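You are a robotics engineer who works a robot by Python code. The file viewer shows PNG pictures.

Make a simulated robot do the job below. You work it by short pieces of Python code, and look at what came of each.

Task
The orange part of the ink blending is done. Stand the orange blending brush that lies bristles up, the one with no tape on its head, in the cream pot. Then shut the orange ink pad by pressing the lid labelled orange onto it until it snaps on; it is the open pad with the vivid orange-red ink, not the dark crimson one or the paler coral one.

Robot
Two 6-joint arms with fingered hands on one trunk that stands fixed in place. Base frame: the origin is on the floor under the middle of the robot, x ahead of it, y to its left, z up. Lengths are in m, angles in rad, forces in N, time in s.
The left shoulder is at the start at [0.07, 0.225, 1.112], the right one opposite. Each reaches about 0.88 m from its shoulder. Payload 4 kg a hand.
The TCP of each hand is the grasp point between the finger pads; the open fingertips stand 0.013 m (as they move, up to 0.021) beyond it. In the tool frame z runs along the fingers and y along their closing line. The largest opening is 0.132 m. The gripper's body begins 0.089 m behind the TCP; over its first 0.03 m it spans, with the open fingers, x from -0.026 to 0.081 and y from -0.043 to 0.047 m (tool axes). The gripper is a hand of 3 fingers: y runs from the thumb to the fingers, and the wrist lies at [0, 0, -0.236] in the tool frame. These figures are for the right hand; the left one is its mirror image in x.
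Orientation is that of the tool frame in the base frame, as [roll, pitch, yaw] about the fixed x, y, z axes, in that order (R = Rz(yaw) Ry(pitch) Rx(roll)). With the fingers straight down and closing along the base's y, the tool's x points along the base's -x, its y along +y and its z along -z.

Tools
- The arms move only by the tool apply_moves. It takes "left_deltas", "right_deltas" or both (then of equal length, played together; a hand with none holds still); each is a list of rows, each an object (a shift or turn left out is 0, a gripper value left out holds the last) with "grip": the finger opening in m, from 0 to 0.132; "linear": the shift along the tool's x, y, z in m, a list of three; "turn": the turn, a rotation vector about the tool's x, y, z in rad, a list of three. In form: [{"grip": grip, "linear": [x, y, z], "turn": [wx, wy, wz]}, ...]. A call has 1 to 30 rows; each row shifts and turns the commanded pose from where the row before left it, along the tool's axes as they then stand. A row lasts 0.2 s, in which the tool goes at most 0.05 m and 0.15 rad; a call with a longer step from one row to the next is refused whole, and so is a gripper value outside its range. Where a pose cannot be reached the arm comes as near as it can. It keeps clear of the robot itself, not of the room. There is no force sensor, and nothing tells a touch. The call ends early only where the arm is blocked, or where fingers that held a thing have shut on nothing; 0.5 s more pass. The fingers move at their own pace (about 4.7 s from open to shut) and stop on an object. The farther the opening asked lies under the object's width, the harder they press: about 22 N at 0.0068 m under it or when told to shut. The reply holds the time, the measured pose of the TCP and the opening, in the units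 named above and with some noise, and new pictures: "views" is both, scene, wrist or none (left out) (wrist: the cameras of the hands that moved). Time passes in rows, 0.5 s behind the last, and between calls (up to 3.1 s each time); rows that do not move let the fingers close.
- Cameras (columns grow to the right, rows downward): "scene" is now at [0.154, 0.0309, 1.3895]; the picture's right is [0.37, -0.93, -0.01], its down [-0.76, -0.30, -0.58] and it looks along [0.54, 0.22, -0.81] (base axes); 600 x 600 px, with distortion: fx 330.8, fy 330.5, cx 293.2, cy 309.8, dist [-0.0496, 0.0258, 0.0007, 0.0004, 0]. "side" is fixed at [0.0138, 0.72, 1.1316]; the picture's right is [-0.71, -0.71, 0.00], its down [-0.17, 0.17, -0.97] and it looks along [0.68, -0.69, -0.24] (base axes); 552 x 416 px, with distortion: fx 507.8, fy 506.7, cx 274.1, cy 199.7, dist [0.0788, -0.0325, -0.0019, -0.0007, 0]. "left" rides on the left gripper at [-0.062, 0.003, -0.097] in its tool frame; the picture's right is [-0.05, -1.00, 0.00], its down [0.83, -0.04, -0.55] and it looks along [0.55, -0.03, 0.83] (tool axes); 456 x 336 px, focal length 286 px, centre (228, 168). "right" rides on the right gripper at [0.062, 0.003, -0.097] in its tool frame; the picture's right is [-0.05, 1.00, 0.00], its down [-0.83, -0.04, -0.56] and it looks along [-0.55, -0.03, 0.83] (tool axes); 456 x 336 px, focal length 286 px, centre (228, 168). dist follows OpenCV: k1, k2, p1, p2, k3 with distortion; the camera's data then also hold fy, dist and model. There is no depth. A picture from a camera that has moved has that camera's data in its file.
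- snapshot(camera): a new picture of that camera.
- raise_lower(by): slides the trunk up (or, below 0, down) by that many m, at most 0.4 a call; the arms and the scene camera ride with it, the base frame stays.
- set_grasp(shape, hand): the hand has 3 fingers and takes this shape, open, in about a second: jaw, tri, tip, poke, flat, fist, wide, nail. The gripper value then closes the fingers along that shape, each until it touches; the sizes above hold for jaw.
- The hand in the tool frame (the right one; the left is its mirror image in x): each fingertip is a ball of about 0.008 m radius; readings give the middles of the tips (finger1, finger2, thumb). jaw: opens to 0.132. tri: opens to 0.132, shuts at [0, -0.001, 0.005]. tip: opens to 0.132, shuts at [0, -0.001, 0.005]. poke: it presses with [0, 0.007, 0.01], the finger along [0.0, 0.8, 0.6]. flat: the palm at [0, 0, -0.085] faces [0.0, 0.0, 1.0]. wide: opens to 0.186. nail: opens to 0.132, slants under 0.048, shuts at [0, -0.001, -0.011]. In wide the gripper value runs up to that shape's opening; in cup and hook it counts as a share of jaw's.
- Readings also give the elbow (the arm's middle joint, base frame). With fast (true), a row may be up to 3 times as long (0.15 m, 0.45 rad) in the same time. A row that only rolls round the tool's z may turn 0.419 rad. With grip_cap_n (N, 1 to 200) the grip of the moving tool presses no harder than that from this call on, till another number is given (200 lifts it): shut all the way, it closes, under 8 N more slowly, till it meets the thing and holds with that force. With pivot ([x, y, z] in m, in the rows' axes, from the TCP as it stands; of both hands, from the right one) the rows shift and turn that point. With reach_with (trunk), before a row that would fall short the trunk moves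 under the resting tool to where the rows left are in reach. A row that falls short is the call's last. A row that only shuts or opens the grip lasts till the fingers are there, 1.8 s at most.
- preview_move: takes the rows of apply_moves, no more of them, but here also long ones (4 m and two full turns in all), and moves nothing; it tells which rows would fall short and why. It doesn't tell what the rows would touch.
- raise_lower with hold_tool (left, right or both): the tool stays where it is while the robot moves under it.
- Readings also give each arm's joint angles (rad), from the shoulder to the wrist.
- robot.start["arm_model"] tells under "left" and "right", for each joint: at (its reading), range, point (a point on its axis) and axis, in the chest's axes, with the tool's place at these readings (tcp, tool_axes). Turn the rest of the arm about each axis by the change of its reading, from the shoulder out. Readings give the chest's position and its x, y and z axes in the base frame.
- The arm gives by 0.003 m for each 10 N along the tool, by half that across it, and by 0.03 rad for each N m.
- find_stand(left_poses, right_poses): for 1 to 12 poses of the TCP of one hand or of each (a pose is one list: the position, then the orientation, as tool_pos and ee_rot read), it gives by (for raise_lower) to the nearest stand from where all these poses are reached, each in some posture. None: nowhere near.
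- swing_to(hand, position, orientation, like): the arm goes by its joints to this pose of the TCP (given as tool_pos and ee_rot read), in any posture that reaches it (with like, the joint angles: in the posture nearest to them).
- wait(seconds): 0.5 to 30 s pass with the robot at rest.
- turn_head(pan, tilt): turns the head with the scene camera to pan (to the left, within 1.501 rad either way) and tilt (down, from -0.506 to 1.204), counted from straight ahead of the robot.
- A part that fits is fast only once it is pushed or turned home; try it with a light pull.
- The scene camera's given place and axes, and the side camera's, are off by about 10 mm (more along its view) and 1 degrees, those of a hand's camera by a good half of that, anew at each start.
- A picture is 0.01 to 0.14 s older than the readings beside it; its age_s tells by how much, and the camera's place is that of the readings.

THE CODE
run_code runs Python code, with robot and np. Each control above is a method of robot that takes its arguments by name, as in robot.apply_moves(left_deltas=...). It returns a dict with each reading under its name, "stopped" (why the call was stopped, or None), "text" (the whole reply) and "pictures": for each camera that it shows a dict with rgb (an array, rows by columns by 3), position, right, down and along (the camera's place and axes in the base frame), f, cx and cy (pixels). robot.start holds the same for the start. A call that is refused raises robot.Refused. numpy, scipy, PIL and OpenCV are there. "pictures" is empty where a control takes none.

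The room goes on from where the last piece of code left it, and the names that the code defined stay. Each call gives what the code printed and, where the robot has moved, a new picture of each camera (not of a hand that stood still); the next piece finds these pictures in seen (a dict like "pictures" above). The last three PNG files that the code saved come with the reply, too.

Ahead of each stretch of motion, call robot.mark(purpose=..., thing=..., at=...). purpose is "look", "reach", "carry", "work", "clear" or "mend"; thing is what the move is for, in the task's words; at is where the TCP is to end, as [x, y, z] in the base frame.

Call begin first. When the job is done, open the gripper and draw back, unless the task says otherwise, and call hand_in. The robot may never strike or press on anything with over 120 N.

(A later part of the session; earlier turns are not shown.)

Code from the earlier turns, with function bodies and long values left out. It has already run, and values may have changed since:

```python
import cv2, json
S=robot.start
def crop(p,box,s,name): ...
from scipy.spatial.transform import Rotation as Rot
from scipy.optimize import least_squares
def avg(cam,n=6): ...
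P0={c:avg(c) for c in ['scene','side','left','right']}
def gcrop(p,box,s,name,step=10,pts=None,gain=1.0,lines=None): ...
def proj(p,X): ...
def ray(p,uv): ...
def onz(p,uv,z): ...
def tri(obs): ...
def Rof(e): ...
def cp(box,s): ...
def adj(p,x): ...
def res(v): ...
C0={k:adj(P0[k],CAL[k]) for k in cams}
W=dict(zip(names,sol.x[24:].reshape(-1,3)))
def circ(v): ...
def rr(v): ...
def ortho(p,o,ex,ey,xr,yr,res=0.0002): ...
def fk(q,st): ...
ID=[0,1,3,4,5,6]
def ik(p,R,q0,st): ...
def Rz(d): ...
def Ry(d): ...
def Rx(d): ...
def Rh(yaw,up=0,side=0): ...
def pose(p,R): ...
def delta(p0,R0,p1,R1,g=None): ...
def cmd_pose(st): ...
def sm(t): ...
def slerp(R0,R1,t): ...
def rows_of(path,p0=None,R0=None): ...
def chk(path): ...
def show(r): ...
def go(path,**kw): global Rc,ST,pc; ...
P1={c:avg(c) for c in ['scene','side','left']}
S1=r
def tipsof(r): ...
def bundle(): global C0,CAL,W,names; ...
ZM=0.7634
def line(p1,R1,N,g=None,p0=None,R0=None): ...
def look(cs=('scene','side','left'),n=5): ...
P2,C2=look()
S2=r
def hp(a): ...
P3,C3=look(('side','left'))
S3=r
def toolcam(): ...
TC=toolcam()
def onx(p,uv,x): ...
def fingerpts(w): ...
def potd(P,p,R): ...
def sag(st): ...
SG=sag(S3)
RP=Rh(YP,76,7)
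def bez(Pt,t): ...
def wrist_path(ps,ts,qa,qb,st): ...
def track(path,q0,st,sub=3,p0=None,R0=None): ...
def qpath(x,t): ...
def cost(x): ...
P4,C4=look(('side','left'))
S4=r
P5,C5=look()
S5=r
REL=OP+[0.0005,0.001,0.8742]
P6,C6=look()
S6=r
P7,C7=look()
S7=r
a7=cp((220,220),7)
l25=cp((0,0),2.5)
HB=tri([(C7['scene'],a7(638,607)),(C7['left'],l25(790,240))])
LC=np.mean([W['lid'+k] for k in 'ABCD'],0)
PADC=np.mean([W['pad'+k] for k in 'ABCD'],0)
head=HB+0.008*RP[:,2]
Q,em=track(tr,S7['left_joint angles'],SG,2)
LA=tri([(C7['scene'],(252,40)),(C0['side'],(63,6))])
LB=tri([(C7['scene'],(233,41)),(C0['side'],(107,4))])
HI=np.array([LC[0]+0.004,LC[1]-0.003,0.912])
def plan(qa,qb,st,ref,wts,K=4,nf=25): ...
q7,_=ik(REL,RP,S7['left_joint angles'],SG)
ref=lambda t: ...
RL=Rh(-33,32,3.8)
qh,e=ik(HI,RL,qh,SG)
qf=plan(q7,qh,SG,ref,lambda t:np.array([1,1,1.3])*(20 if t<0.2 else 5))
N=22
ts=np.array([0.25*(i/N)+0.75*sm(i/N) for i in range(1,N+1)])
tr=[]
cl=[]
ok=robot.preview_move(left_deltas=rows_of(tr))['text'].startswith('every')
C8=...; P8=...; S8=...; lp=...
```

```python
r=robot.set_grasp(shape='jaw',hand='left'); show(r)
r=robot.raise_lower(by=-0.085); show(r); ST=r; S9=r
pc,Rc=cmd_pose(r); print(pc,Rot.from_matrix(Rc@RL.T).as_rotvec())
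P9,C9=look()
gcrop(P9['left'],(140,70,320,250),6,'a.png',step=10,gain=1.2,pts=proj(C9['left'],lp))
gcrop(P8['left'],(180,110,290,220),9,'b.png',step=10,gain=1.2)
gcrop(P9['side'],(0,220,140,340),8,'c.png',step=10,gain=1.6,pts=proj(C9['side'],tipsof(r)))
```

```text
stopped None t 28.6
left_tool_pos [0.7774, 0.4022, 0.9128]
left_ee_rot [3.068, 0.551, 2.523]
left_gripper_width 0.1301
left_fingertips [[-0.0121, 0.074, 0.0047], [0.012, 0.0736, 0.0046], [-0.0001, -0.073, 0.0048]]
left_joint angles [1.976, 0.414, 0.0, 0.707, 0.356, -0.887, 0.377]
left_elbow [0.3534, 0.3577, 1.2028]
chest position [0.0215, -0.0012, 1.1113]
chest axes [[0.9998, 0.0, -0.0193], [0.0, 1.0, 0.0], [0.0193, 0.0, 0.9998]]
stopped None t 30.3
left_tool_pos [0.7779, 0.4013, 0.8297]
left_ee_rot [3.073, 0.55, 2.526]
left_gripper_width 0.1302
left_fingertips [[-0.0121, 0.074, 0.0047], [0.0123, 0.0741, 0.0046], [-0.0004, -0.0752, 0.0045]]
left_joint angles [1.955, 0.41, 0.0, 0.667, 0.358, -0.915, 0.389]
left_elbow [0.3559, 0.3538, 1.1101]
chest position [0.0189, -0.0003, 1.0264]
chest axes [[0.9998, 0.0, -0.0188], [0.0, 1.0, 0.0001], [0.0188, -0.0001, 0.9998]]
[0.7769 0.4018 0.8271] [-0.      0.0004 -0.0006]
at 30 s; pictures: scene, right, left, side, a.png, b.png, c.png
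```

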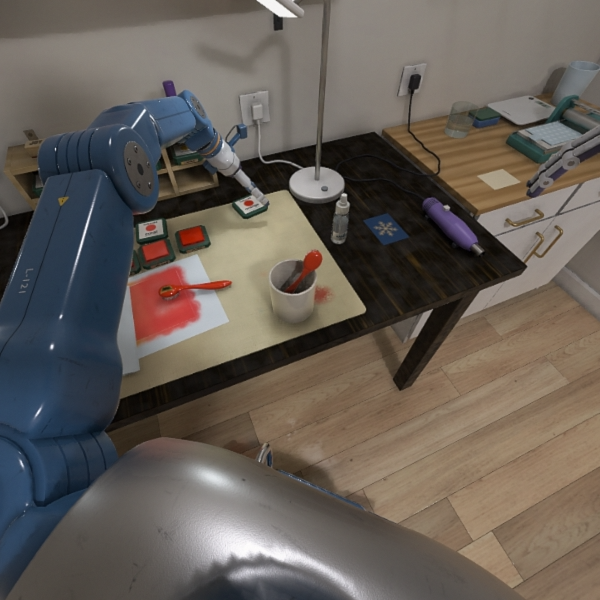

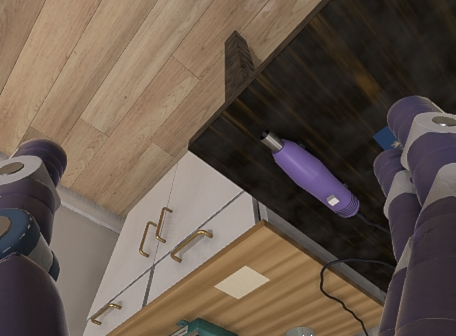

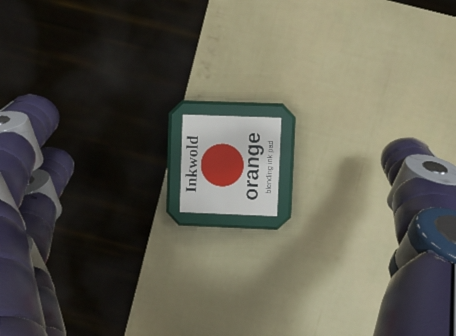

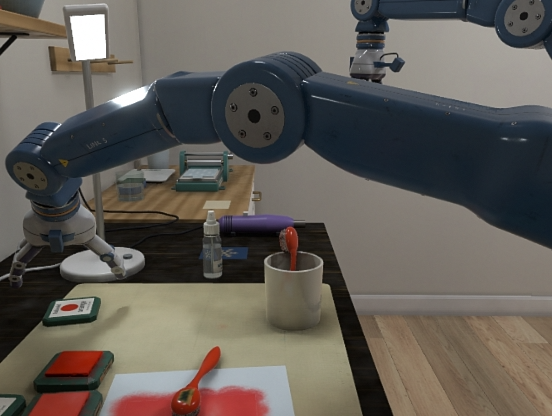

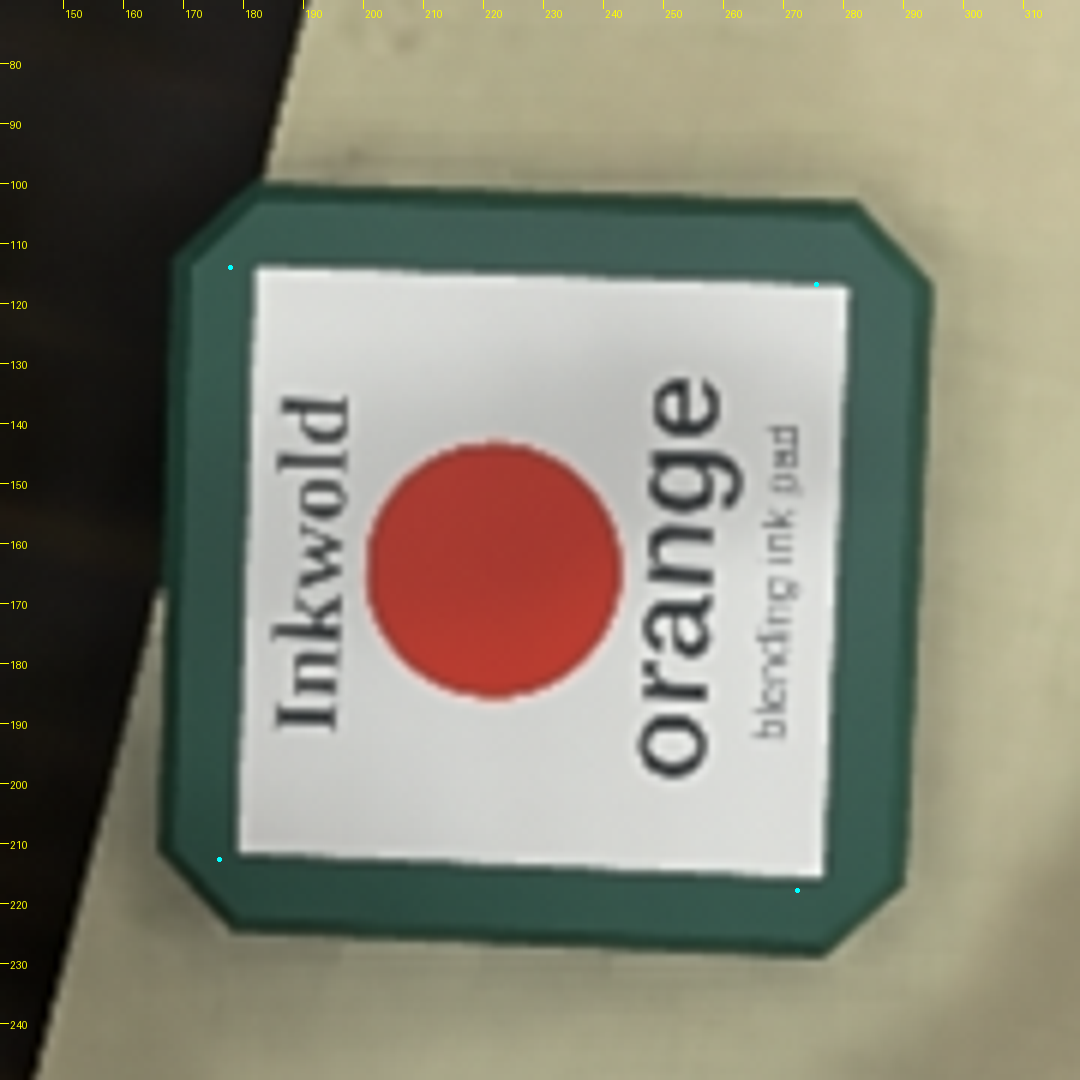

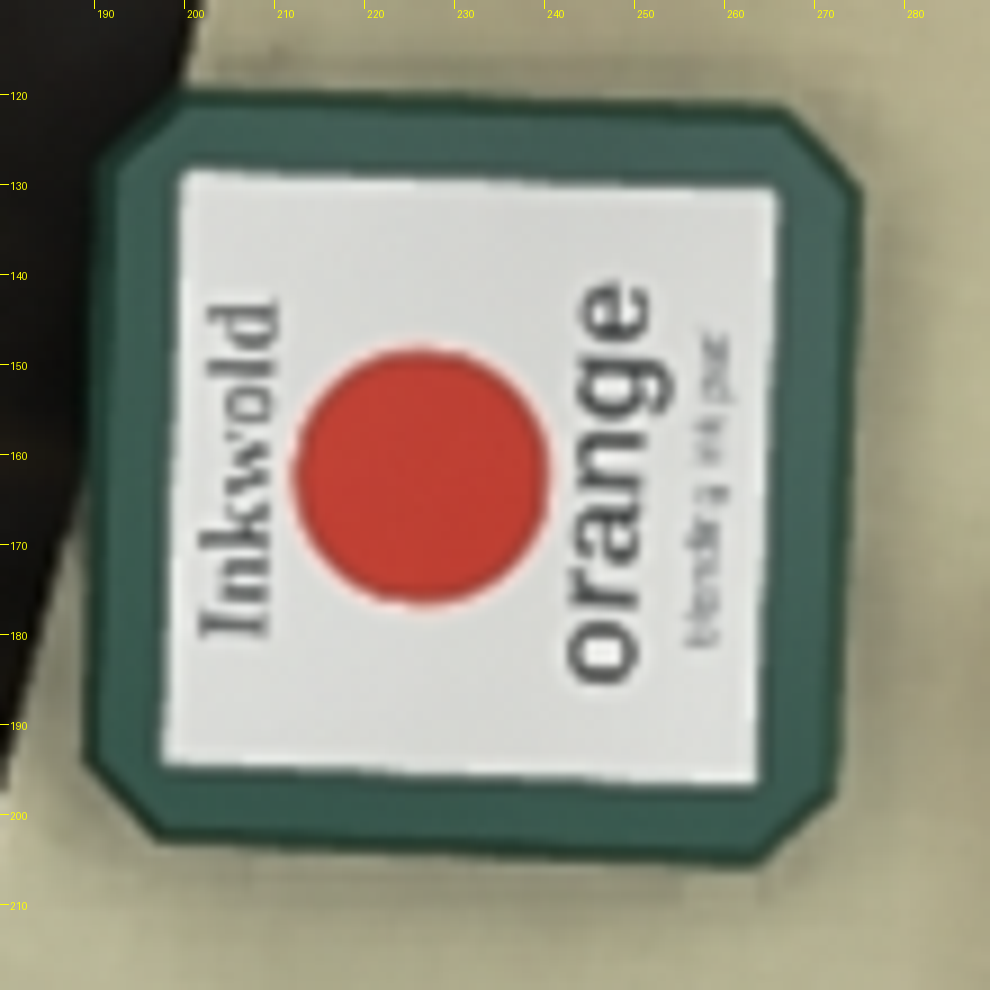

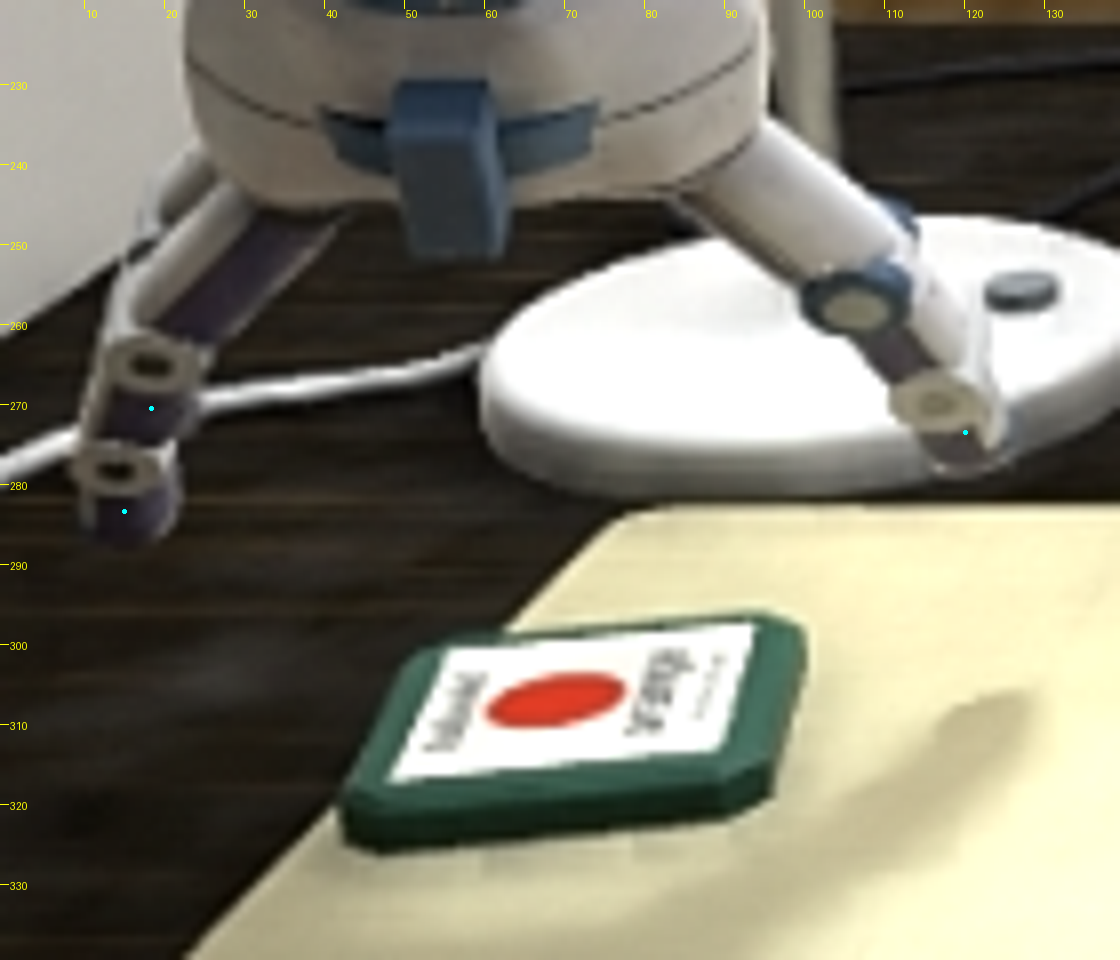

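```python
from scipy.ndimage import map_coordinates
def refine_quad(img,Q,hw=3.0,rng=(0.1,0.9),rngs=None):
    Q=np.array(Q,float); n_=len(Q); Ls=[]
    for i in range(n_):
        A,B=Q[i],Q[(i+1)%n_]; d=(B-A)/np.linalg.norm(B-A); nn=np.array([-d[1],d[0]]); E=[]
        for t in np.linspace(*(rngs[i] if rngs else rng),30):
            s=np.arange(-hw,hw+0.01,0.1); X=A+(B-A)*t+s[:,None]*nn
            v=map_coordinates(img,[X[:,1],X[:,0]],order=1); g=np.abs(np.gradient(cv2.GaussianBlur(v[:,None],(1,0),sigmaX=0,sigmaY=4)[:,0])); g=np.maximum(g-0.5*g.max(),0)
            E.append((X*g[:,None]).sum(0)/g.sum())
        vx,vy,x0,y0=cv2.fitLine(np.array(E,np.float32),cv2.DIST_HUBER,0.3,0.01,0.01).ravel(); Ls.append(np.array([vy,-vx,vx*y0-vy*x0]))
    out=[]
    for i in range(n_):
        h=np.cross(Ls[i-1],Ls[i]); out.append(h[:2]/h[2])
    return np.array(out)
k9=cp((140,70),6); k8=cp((180,110),9); s9=cp((0,220),8)
q9=refine_quad(P9['left']['rgb'][...,0],[k9(238,852),k9(255,266),k9(850,287),k9(823,877)],1.8)
q8=refine_quad(P8['left']['rgb'][...,0],[k8(162,765),k8(182,171),k8(778,188),k8(757,785)],1.5)
print(q9,q8)
def sq(cx,cy,z,yaw,s): # A B C D ; yaw = direction A->B
    return np.array([cx,cy,z])+(np.array([[-1,1,0],[1,1,0],[1,-1,0],[-1,-1,0]])*s/2)@Rz(yaw).T
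def camfrom(p,R):
    q=dict(TC); q['position']=p+R@TC['position']
    for k in ('right','down','along'): q[k]=R@TC[k]
    return q
off=[]
for P,s in ((P0,S),(P1,S1),(P2,S2),(P3,S3),(P4,S4),(P5,S5),(P6,S6),(P7,S7),(P8,S8),(P9,S9)):
    R=Rof(s['left_ee_rot']); p=P['left']; off.append(np.r_[R.T@(p['position']-s['left_tool_pos']),R.T@p['right'],R.T@p['along']])
off=np.array(off); print(off,off.mean(0),off.std(0))
for nm,q,C,s in (('8',q8,C8,S8),('9',q9,C9,S9)):
  for cam in (C['left'],camfrom(np.array(s['left_tool_pos']),Rof(s['left_ee_rot']))):
    f=least_squares(lambda v:(proj(cam,sq(*v,0.058))-q).ravel(),[0.774,0.403,0.775,-33]); print(nm,f.x,np.abs(f.fun).max())
def octo(cx,cy,z,yaw,s,ch):
    h=s/2; P=np.array([[-h+ch,h],[h-ch,h],[h,h-ch],[h,-h+ch],[h-ch,-h],[-h+ch,-h],[-h,-h+ch],[-h,h-ch],[-h+ch,h]]); return np.array([cx,cy,z])+np.c_[P,np.zeros(9)]@Rz(yaw).T
gcrop(P9['side'],(35,288,105,335),16,'a.png',step=5,gain=2.5)
gcrop(P9['side'],(35,288,105,335),16,'b.png',step=5,gain=2.5,lines=[proj(C9['side'],octo(LC[0],LC[1],z,-32.8,s,0.008)) for z,s in ((0.7747,0.0725),(0.7714,0.076),(ZM,0.076))])
gcrop(P9['side'],(25,340,120,402),12,'c.png',step=5,gain=2.5)
```

```text
[[179.1982 211.668 ]
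 [182.0807 113.9582]
 [280.9633 117.1776]
 [276.6539 215.8091]] [[197.7057 194.2448]
 [199.7271 128.5327]
 [266.013  130.7414]
 [263.2957 196.9409]]
[[-0.0619  0.0041 -0.0981 -0.052  -0.9986 -0.0008  0.555  -0.0294  0.8314]
 [-0.0606  0.0041 -0.0982 -0.0516 -0.9987 -0.      0.5536 -0.0285  0.8324]
 [-0.0622  0.0026 -0.0984 -0.0536 -0.9985 -0.0002  0.5532 -0.0298  0.8324]
 [-0.06    0.0052 -0.0984 -0.0524 -0.9986  0.0006  0.5537 -0.0286  0.8323]
 [-0.0612  0.0015 -0.0985 -0.0492 -0.9988  0.0005  0.5564 -0.027   0.8305]
 [-0.064   0.0022 -0.0965 -0.0494 -0.9987 -0.0007  0.5557 -0.028   0.8309]
 [-0.0623  0.0012 -0.0955 -0.0518 -0.9986 -0.0016  0.5551 -0.0301  0.8312]
 [-0.0623  0.0012 -0.0955 -0.0516 -0.9987 -0.0014  0.5552 -0.0299  0.8312]
 [-0.0633  0.0018 -0.0977 -0.0506 -0.9987 -0.001   0.5524 -0.0288  0.8331]
 [-0.0628  0.002  -0.0974 -0.0519 -0.9986 -0.0007  0.5539 -0.0293  0.832 ]] [-0.0621  0.0026 -0.0974 -0.0514 -0.9987 -0.0005  0.5544 -0.0289  0.8317] [0.0012 0.0013 0.0011 0.0013 0.0001 0.0007 0.0012 0.0009 0.0008]
8 [  0.7736   0.4023   0.7766 -33.2137] 0.03841119709528584
8 [  0.7726   0.4051   0.7761 -33.1057] 0.032278904725501434
9 [  0.7734   0.4008   0.7757 -33.1549] 0.028938595752720175
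9 [  0.773    0.4031   0.7757 -33.117 ] 0.030538400291618473
at 30 s; pictures: a.png, b.png, c.png
```

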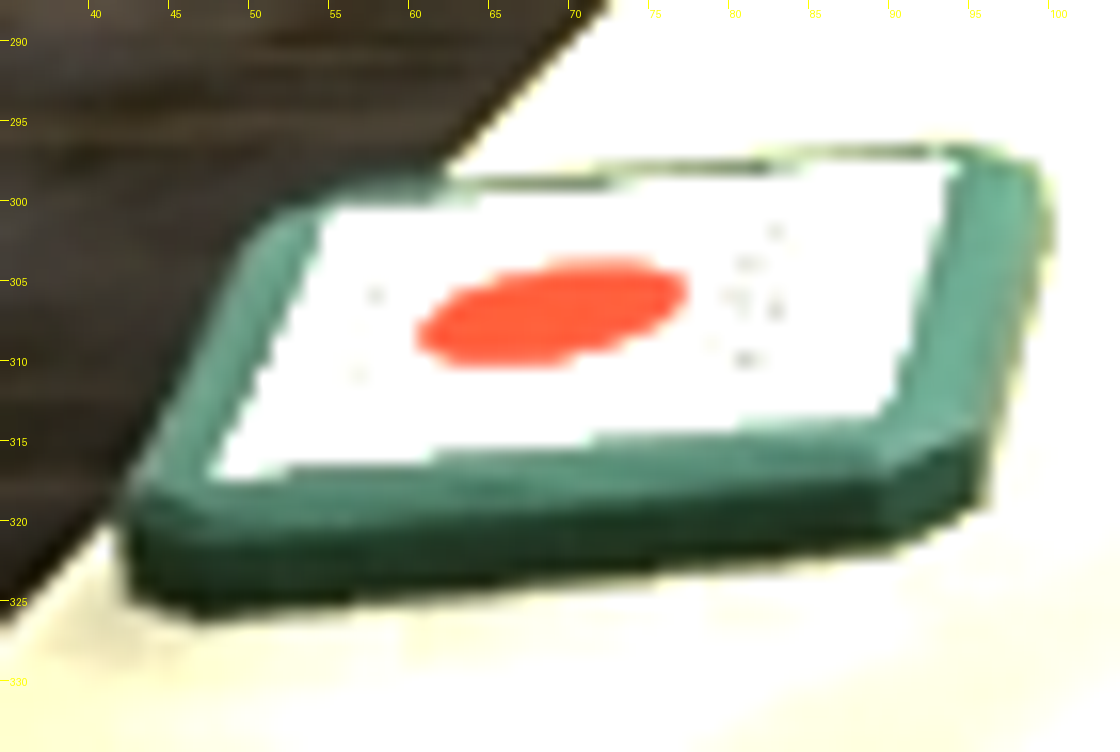

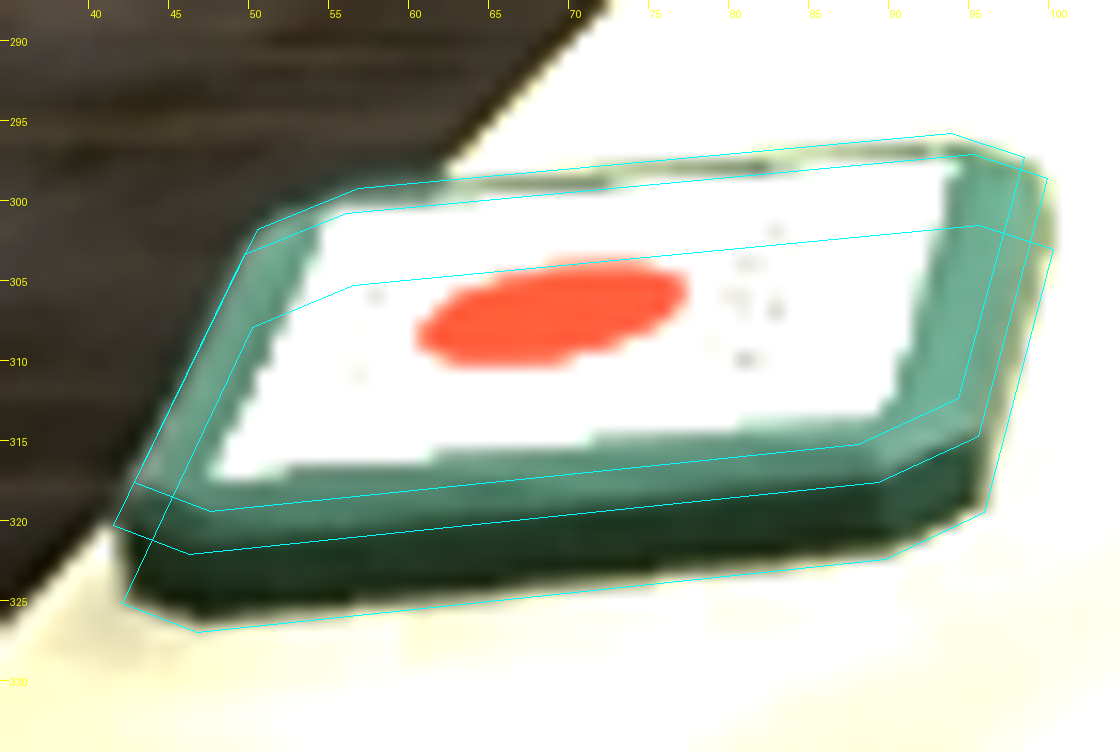

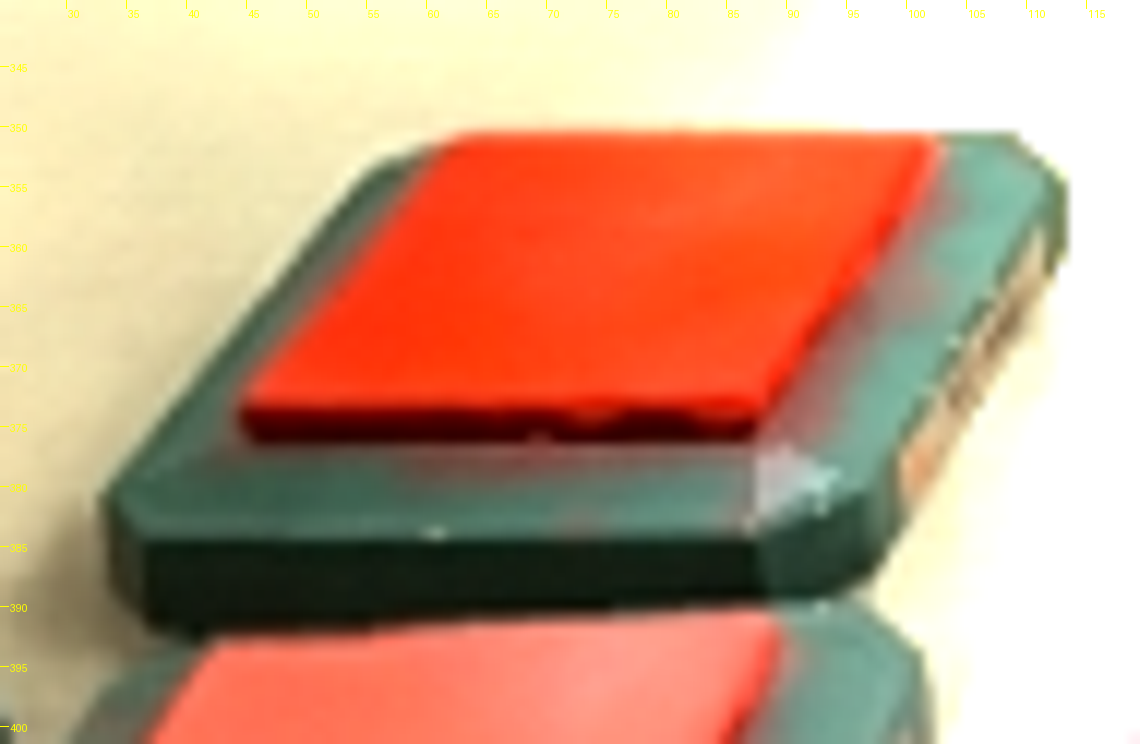

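```python
def ballcirc(cam,c,rad=0.008):
    d=c-cam['position']; d/=np.linalg.norm(d); e1=np.cross(d,[0.3,0.5,0.8]); e1/=np.linalg.norm(e1); e2=np.cross(d,e1); an=np.linspace(0,6.283,40)
    return proj(cam,c+rad*(np.outer(np.cos(an),e1)+np.outer(np.sin(an),e2)))
gcrop(P8['left'],(0,60,456,260),3,'a.png',step=20,gain=1.3,lines=[ballcirc(TC,np.array(c)) for c in S8['left_fingertips']])
gcrop(P7['left'],(60,90,400,240),4,'b.png',step=20,gain=1.3,lines=[ballcirc(TC,np.array(c)) for c in S7['left_fingertips']])
gcrop(P1['left'],(60,90,400,240),4,'c.png',step=20,gain=1.3,lines=[ballcirc(TC,np.array(c)) for c in S1['left_fingertips']])
tg=np.array([[-0.012,0.046,0.0047],[0.012,0.046,0.0046],[0,-0.046,0.004]])
print(tg@RL.T)
GL=np.array([0.7748,0.4016,0.7778]); chk(line(GL,RL,8,0.09))
```

```text
[[ 0.0355  0.0315  0.0054]
 [ 0.0189  0.0433 -0.0072]
 [-0.0231 -0.0395 -0.0064]]
n 8 max step 0.009067536359933008 0.00013730258972825072
every row is in reach
left fingertips at the last pose, as now bent (base frame): [[0.826, 0.456, 0.785], [0.809, 0.468, 0.772], [0.736, 0.338, 0.77]]
at 30 s; pictures: scene, side, a.png, b.png, c.png
```

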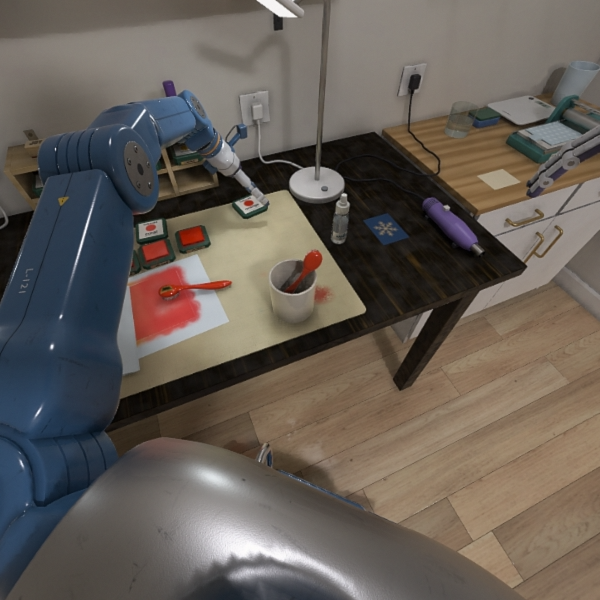

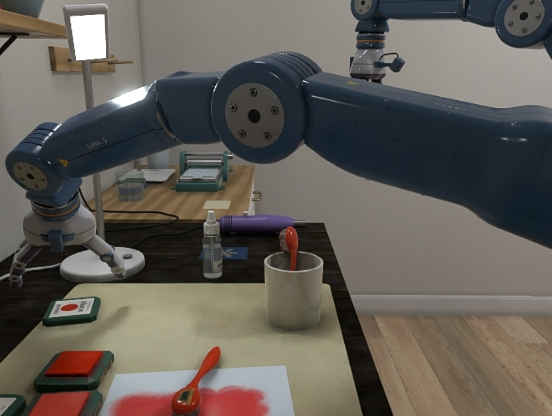

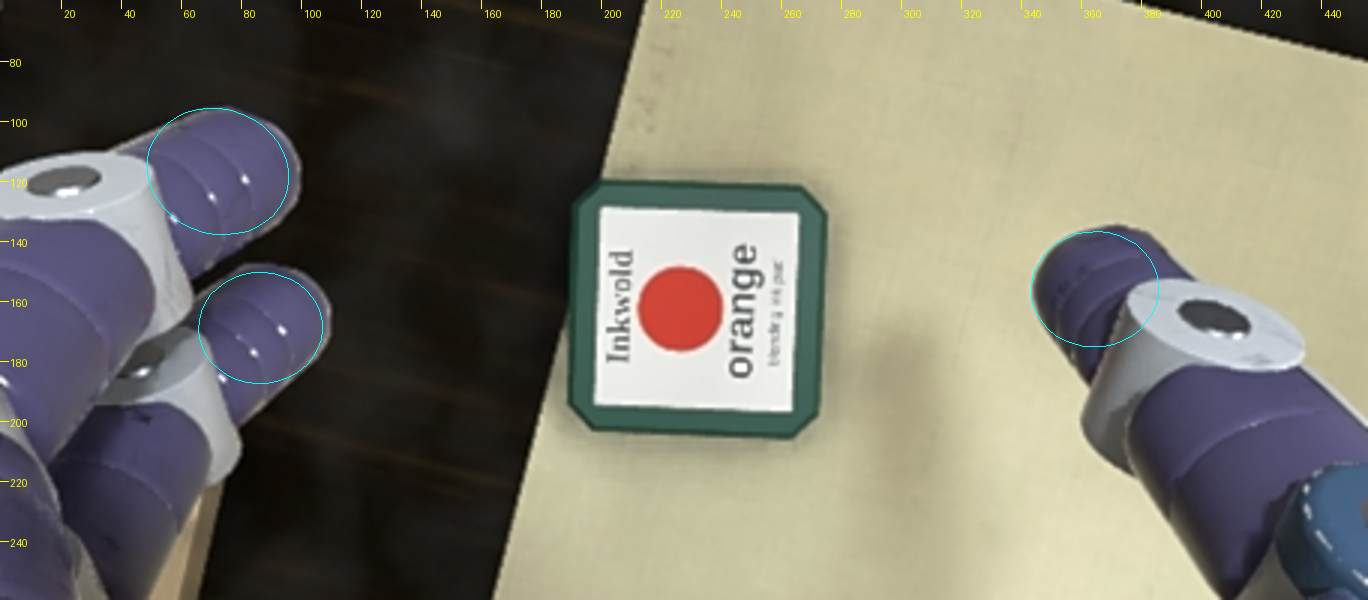

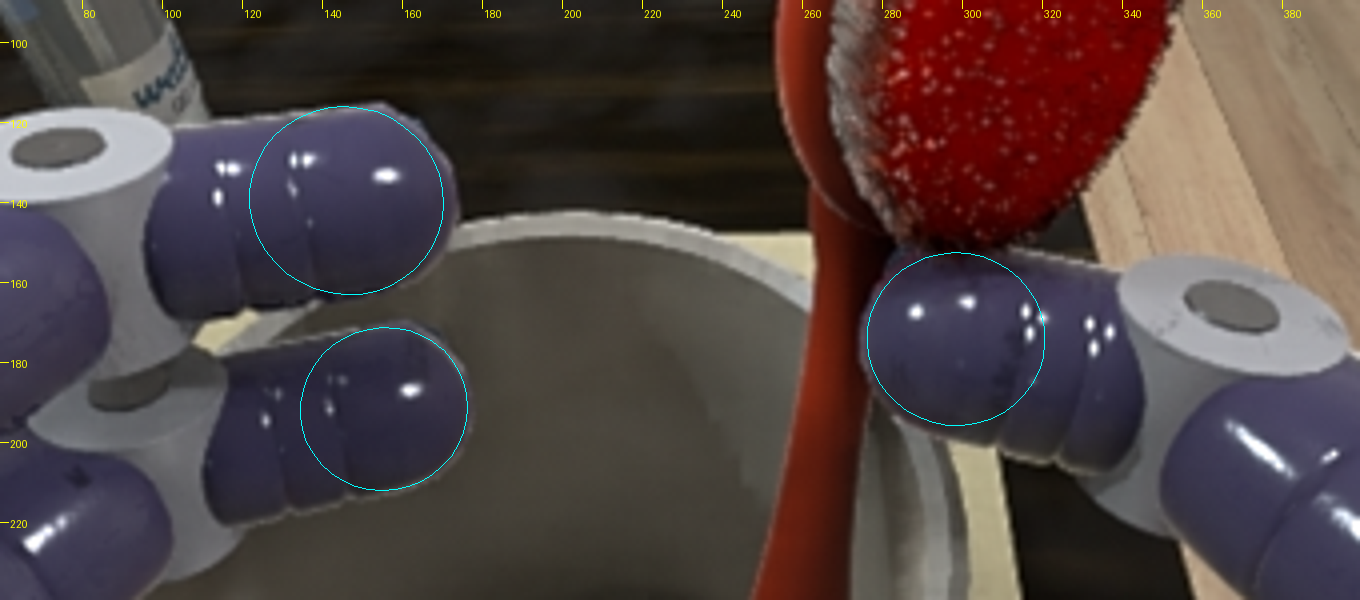

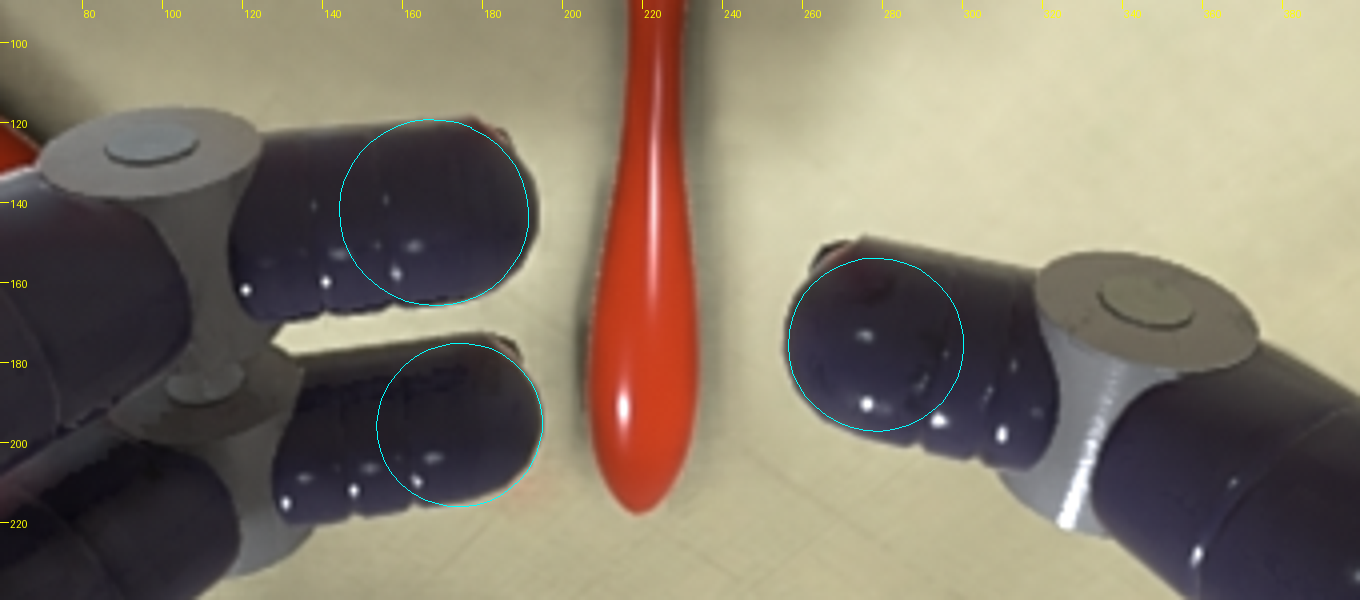

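```python
robot.mark(purpose='reach',thing='lid labelled orange',at=GL.tolist())
r=go(line(GL,RL,9,0.09),grip_cap_n=14); S10=r
P10,C10=look()
def label_quad(p):
    a=np.asarray(p['rgb']); mn=a.min(2); mx=a.max(2)
    red=((a[...,0]>1.9*a[...,1])&(a[...,0]>70)).astype(np.uint8)
    m=((mn>0.88*mx)&(mn>95)).astype(np.uint8)
    cs,_=cv2.findContours(m,cv2.RETR_EXTERNAL,cv2.CHAIN_APPROX_NONE)
    cs=[c_ for c_ in cs if cv2.pointPolygonTest(cv2.convexHull(c_),(228,165),False)>0]
    h=cv2.convexHull(max(cs,key=cv2.contourArea))[:,0].astype(float)
    Q=[h[np.argmax(h@d)] for d in ([-1,1],[-1,-1],[1,-1],[1,1])]
    Q=refine_quad(a[...,0],Q,3.0); return refine_quad(a[...,0],Q,2.0)
def lid_in_tool(q,guess=None):
    M0=sq(0,0,0,0,0.058); R0=RL.T@Rz(-33)
    f=least_squares(lambda v:(proj(TC,v[:3]+M0@(Rot.from_rotvec(v[3:]).as_matrix()@R0).T)-q).ravel(),[0,0,0,0,0,0])
    return f.x[:3],Rot.from_rotvec(f.x[3:]).as_matrix()@R0,np.abs(f.fun).max()
def lidrep(P,s):
    q=label_quad(P['left']); t,R,e=lid_in_tool(q); Rr=Rof(s['left_ee_rot'])
    print('lid in tool',t,'fit',e,'| base',s['left_tool_pos']+Rr@t,Rot.from_matrix(Rr@R).as_euler('xyz',degrees=True))
    print('tips in lid frame',(np.array(s['left_fingertips'])-t)@R); return t,R,q
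lidrep(P9,S9); lidrep(P10,S10)
gcrop(P10['side'],(15,260,125,340),10,'c.png',step=10,gain=1.7,pts=proj(C10['side'],tipsof(r)))
gcrop(P10['left'],(0,0,456,336),2.5,'a.png',step=20,gain=1.3)
```

```text
stopped None t 32.2
left_tool_pos [0.7751, 0.4006, 0.7787]
left_ee_rot [3.078, 0.552, 2.528]
left_gripper_width 0.089
left_fingertips [[-0.0122, 0.0531, 0.0049], [0.0123, 0.0539, 0.0054], [0.0006, -0.0551, 0.005]]
left_joint angles [1.878, 0.41, 0.0, 0.681, 0.424, -0.845, 0.325]
left_elbow [0.3598, 0.3545, 1.0885]
chest position [0.019, -0.0003, 1.0264]
chest axes [[0.9998, 0.0, -0.019], [0.0, 1.0, 0.0], [0.019, 0.0, 0.9998]]
aim [0.7748 0.4016 0.7778] err [ 0.0003 -0.001   0.0009] [-0.0071  0.0113 -0.0039]
lid in tool [ 0.0326 -0.0043  0.0432] fit 0.009681840205161052 | base [0.773  0.4031 0.7757] [  0.1603   0.0811 -33.1197]
tips in lid frame [[ 0.0179  0.0751  0.0605]
 [-0.0029  0.0759  0.0478]
 [ 0.0076 -0.0736  0.0462]]
lid in tool [0.0061 0.0006 0.0031] fit 0.03555538653989743 | base [0.7726 0.4033 0.7729] [ -0.0096  -0.0937 -33.1966]
tips in lid frame [[ 0.0166  0.052   0.0109]
 [-0.004   0.0535 -0.0023]
 [ 0.0056 -0.0557 -0.0018]]
at 32 s; pictures: scene, left, side, c.png, a.png
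```

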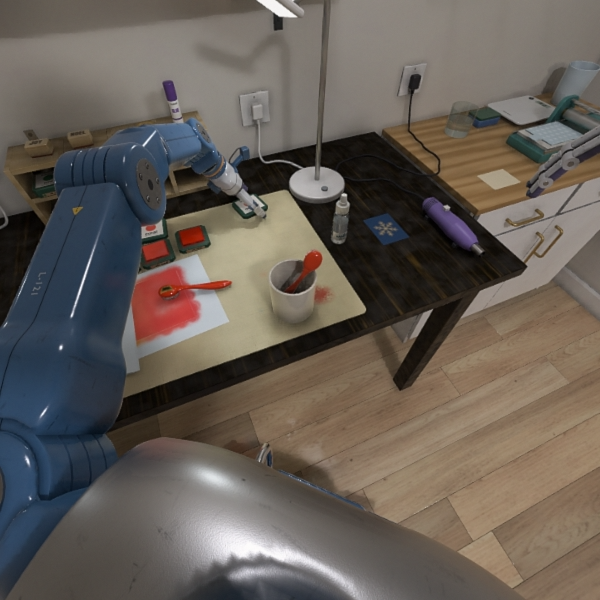

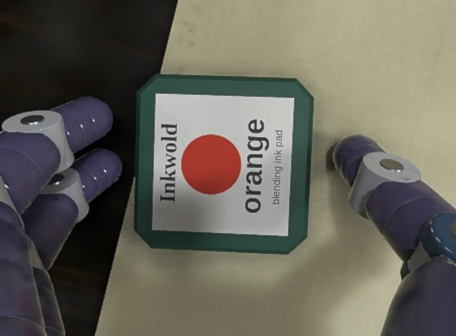

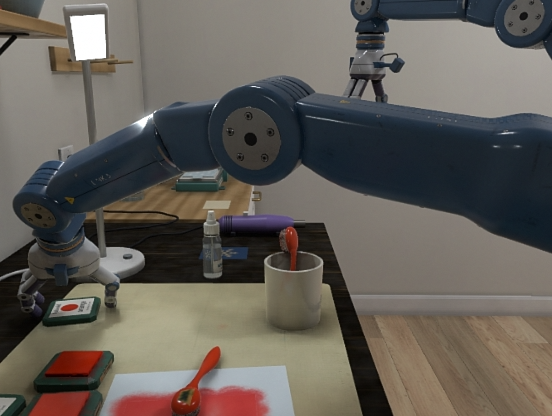

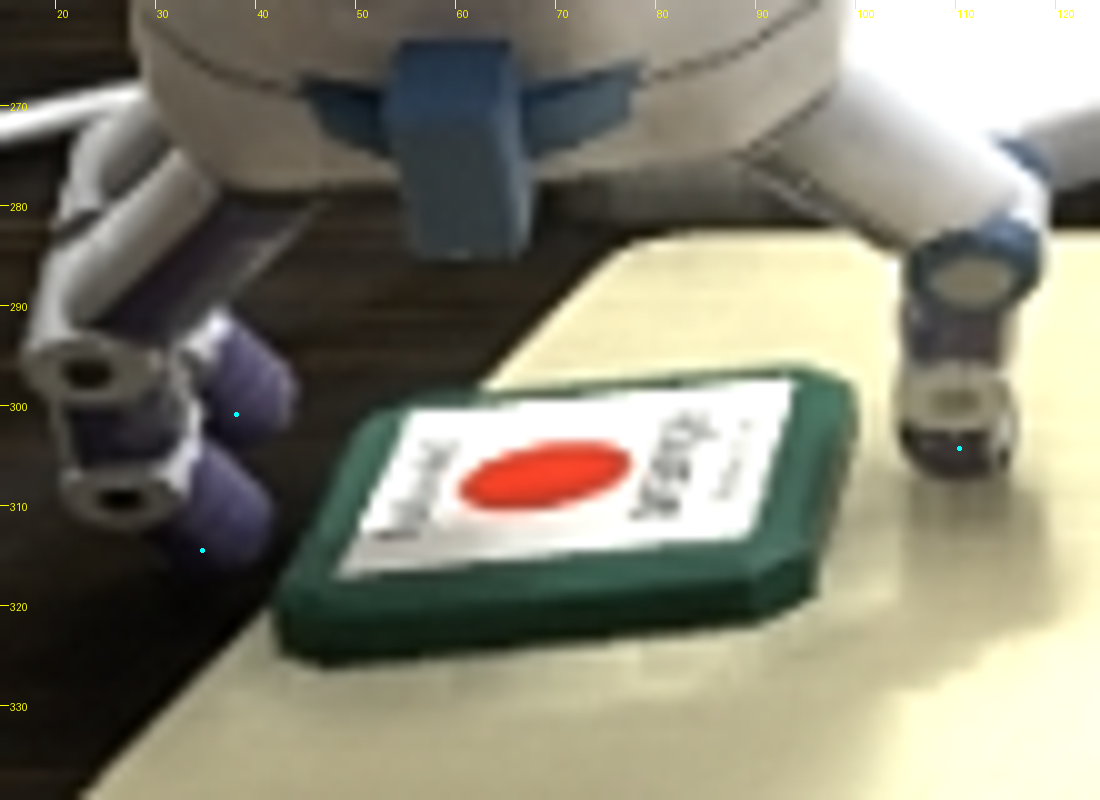

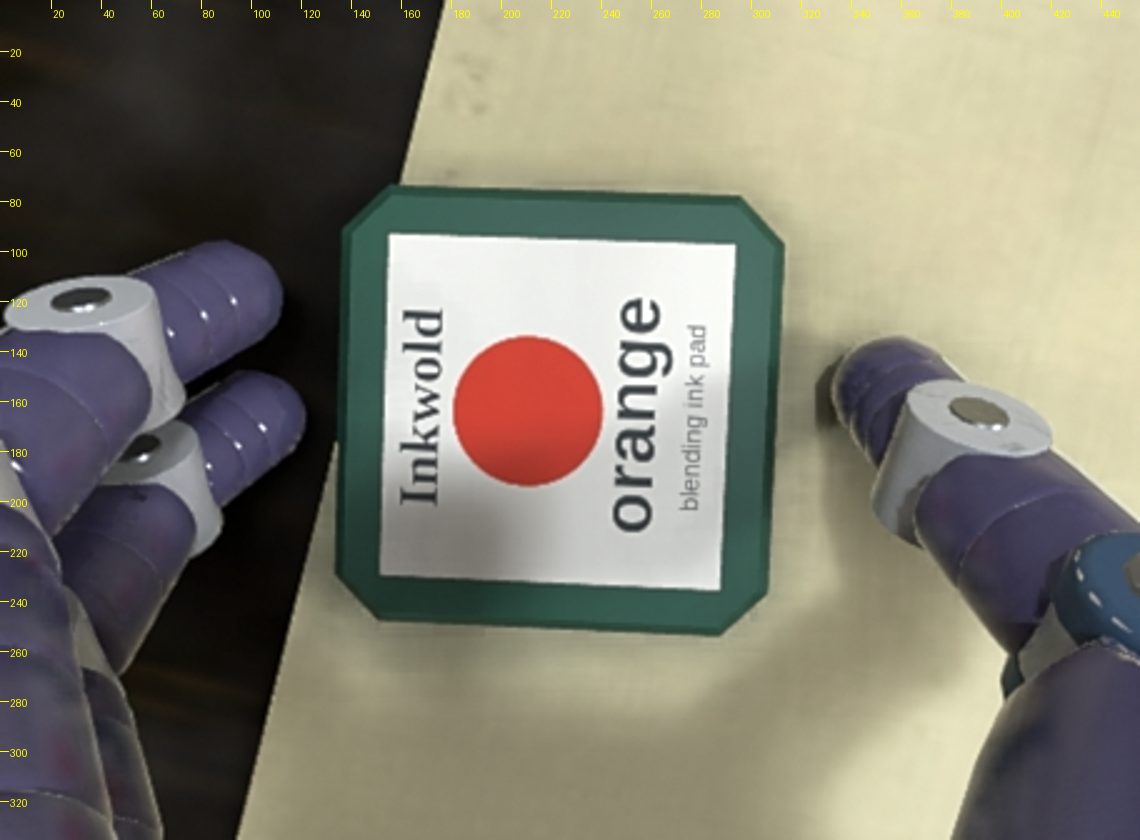

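```python
GL2=GL+[0.0,0.0008,-0.0014]
r=go([(GL2,RL,0.069),(GL2,RL,0.069),(GL2,RL,0.069),(GL2,RL,0.069)]); S11=r
P11,C11=look()
lidrep(P11,S11)
gcrop(P11['side'],(15,260,125,340),10,'c.png',step=10,gain=1.7,pts=proj(C11['side'],tipsof(r)))
gcrop(P11['left'],(0,0,456,336),2.5,'a.png',step=20,gain=1.3)
```

```text
stopped None t 33.4
left_tool_pos [0.7752, 0.4013, 0.7791]
left_ee_rot [3.079, 0.551, 2.528]
left_gripper_width 0.0725
left_fingertips [[-0.0125, 0.0419, 0.0039], [0.012, 0.0436, 0.005], [0.0003, -0.0472, 0.0041]]
left_joint angles [1.871, 0.41, 0.0, 0.668, 0.431, -0.853, 0.325]
left_elbow [0.3585, 0.357, 1.0842]
chest position [0.0187, -0.0006, 1.0264]
chest axes [[0.9998, 0.0, -0.0186], [0.0, 1.0, 0.0004], [0.0186, -0.0004, 0.9998]]
aim [0.7748 0.4024 0.7764] err [ 0.0004 -0.0011  0.0027] [-0.0073  0.0127 -0.0044]
lid in tool [ 0.0052 -0.0003  0.0024] fit 9.381829011478061 | base [0.7725 0.4029 0.7743] [-18.3564 -19.7731 -32.9684]
tips in lid frame [[ 0.0186  0.0382  0.0171]
 [-0.0051  0.0425  0.0122]
 [ 0.004  -0.0436 -0.0175]]
at 33 s; pictures: scene, left, side, c.png, a.png
```

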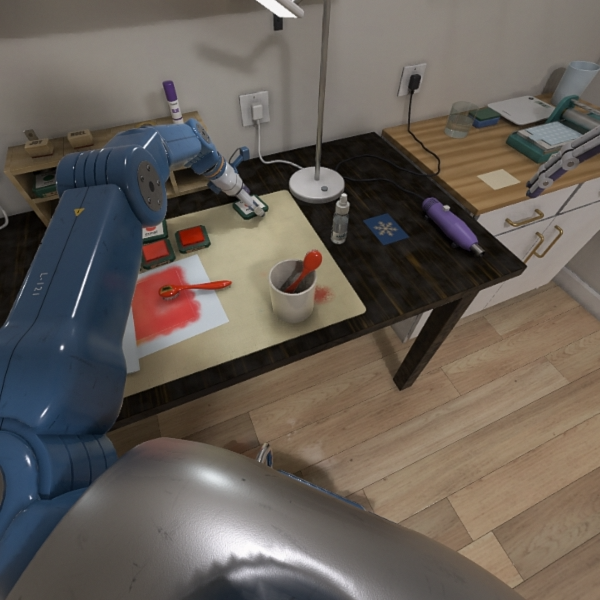

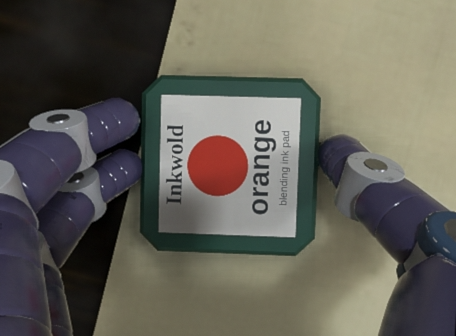

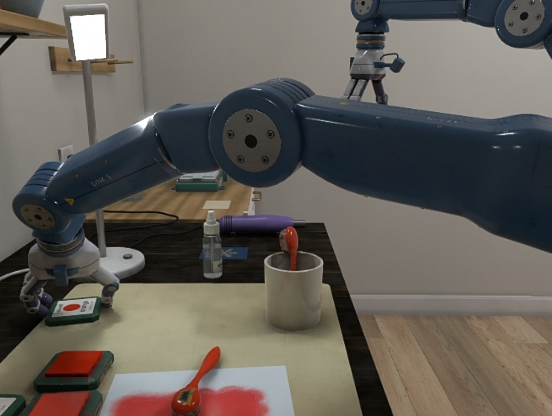

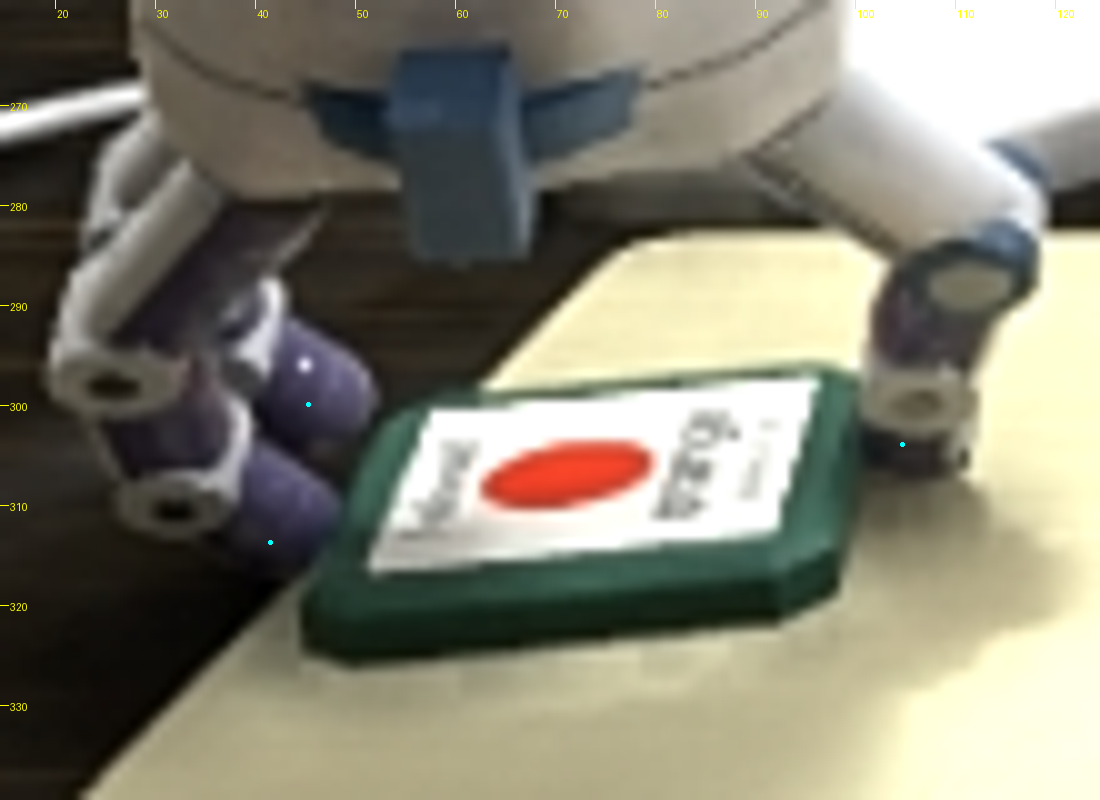

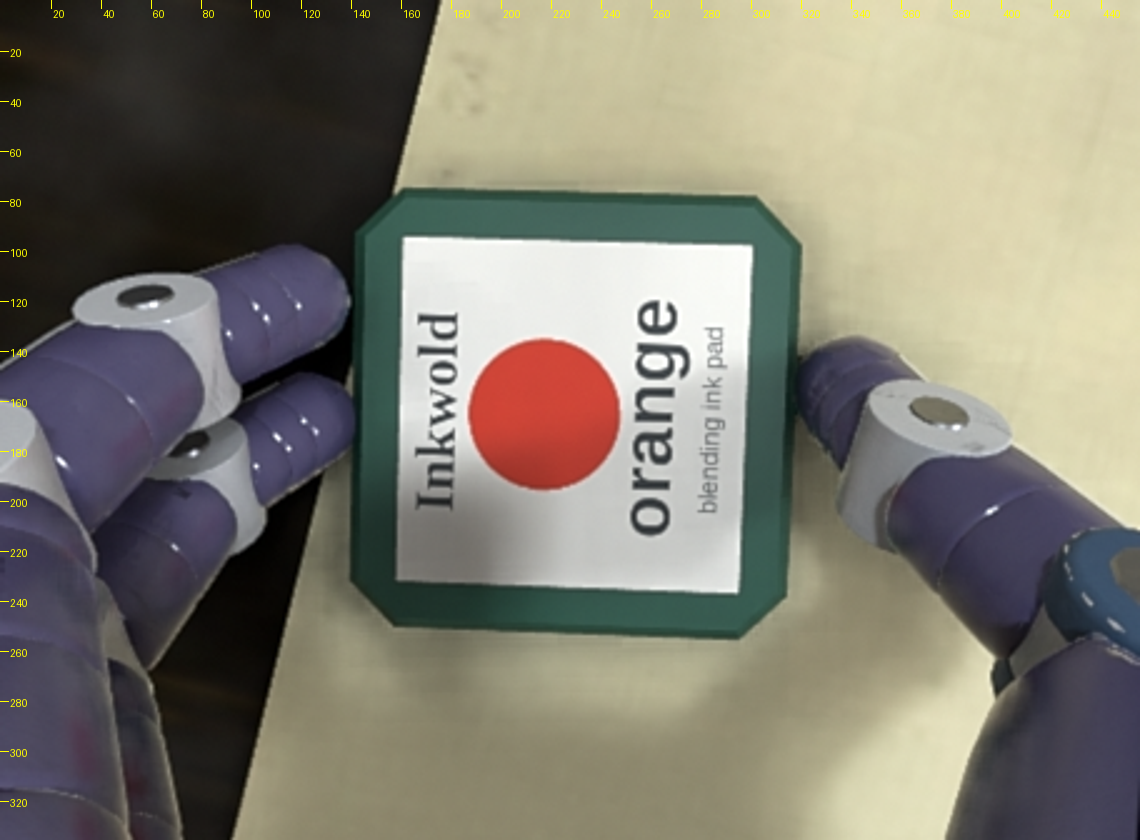

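```python
QL=np.array([l25(397,580),l25(403,236),l25(753,245),l25(739,593)])
def label_quad(p,Q=None):
    a=np.log(np.asarray(p['rgb'])[...,0]+25.); Q=refine_quad(a,QL if Q is None else Q,8.0); return refine_quad(np.asarray(p['rgb'])[...,0].astype(float),Q,2.0)
lidrep(P11,S11)
robot.mark(purpose='carry',thing='lid labelled orange, onto the orange ink pad',at=[float(PADC[0]+0.002),float(PADC[1]-0.002),0.79])
r=go([(GL2+[0,0,z],RL) for z in (0.004,0.011,0.019,0.026)]); S12=r
P12,C12=look()
tL,RLid,QL=lidrep(P12,S12)
gcrop(P12['side'],(15,250,125,340),10,'c.png',step=10,gain=1.7)
```

```text
lid in tool [ 0.0059 -0.0023  0.002 ] fit 0.021013383030862087 | base [0.7708 0.4018 0.7742] [  0.3204   0.1667 -32.848 ]
tips in lid frame [[ 0.0169  0.0436  0.0102]
 [-0.0033  0.0461 -0.0035]
 [ 0.0055 -0.045  -0.001 ]]
stopped None t 34.7
left_tool_pos [0.7749, 0.401, 0.8033]
left_ee_rot [3.074, 0.551, 2.524]
left_gripper_width 0.0693
left_fingertips [[-0.0125, 0.0373, 0.005], [0.012, 0.0436, 0.005], [-0.0001, -0.0455, 0.0039]]
left_joint angles [1.927, 0.414, 0.0, 0.695, 0.387, -0.867, 0.353]
left_elbow [0.3565, 0.3526, 1.1025]
chest position [0.0192, -0.0003, 1.0264]
chest axes [[0.9998, 0.0, -0.0192], [0.0, 1.0, 0.0], [0.0192, 0.0, 0.9998]]
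aim [0.7748 0.4024 0.8024] err [ 0.0001 -0.0014  0.0009] [-0.0038  0.0102 -0.0058]
lid in tool [ 0.0061 -0.0018  0.0024] fit 0.014405248044624841 | base [0.7708 0.4019 0.798 ] [  0.7827  -0.0506 -32.4475]
tips in lid frame [[ 0.0178  0.0385  0.0092]
 [-0.003   0.0457 -0.0034]
 [ 0.0054 -0.0438 -0.    ]]
at 35 s; pictures: scene, left, side, c.png
```

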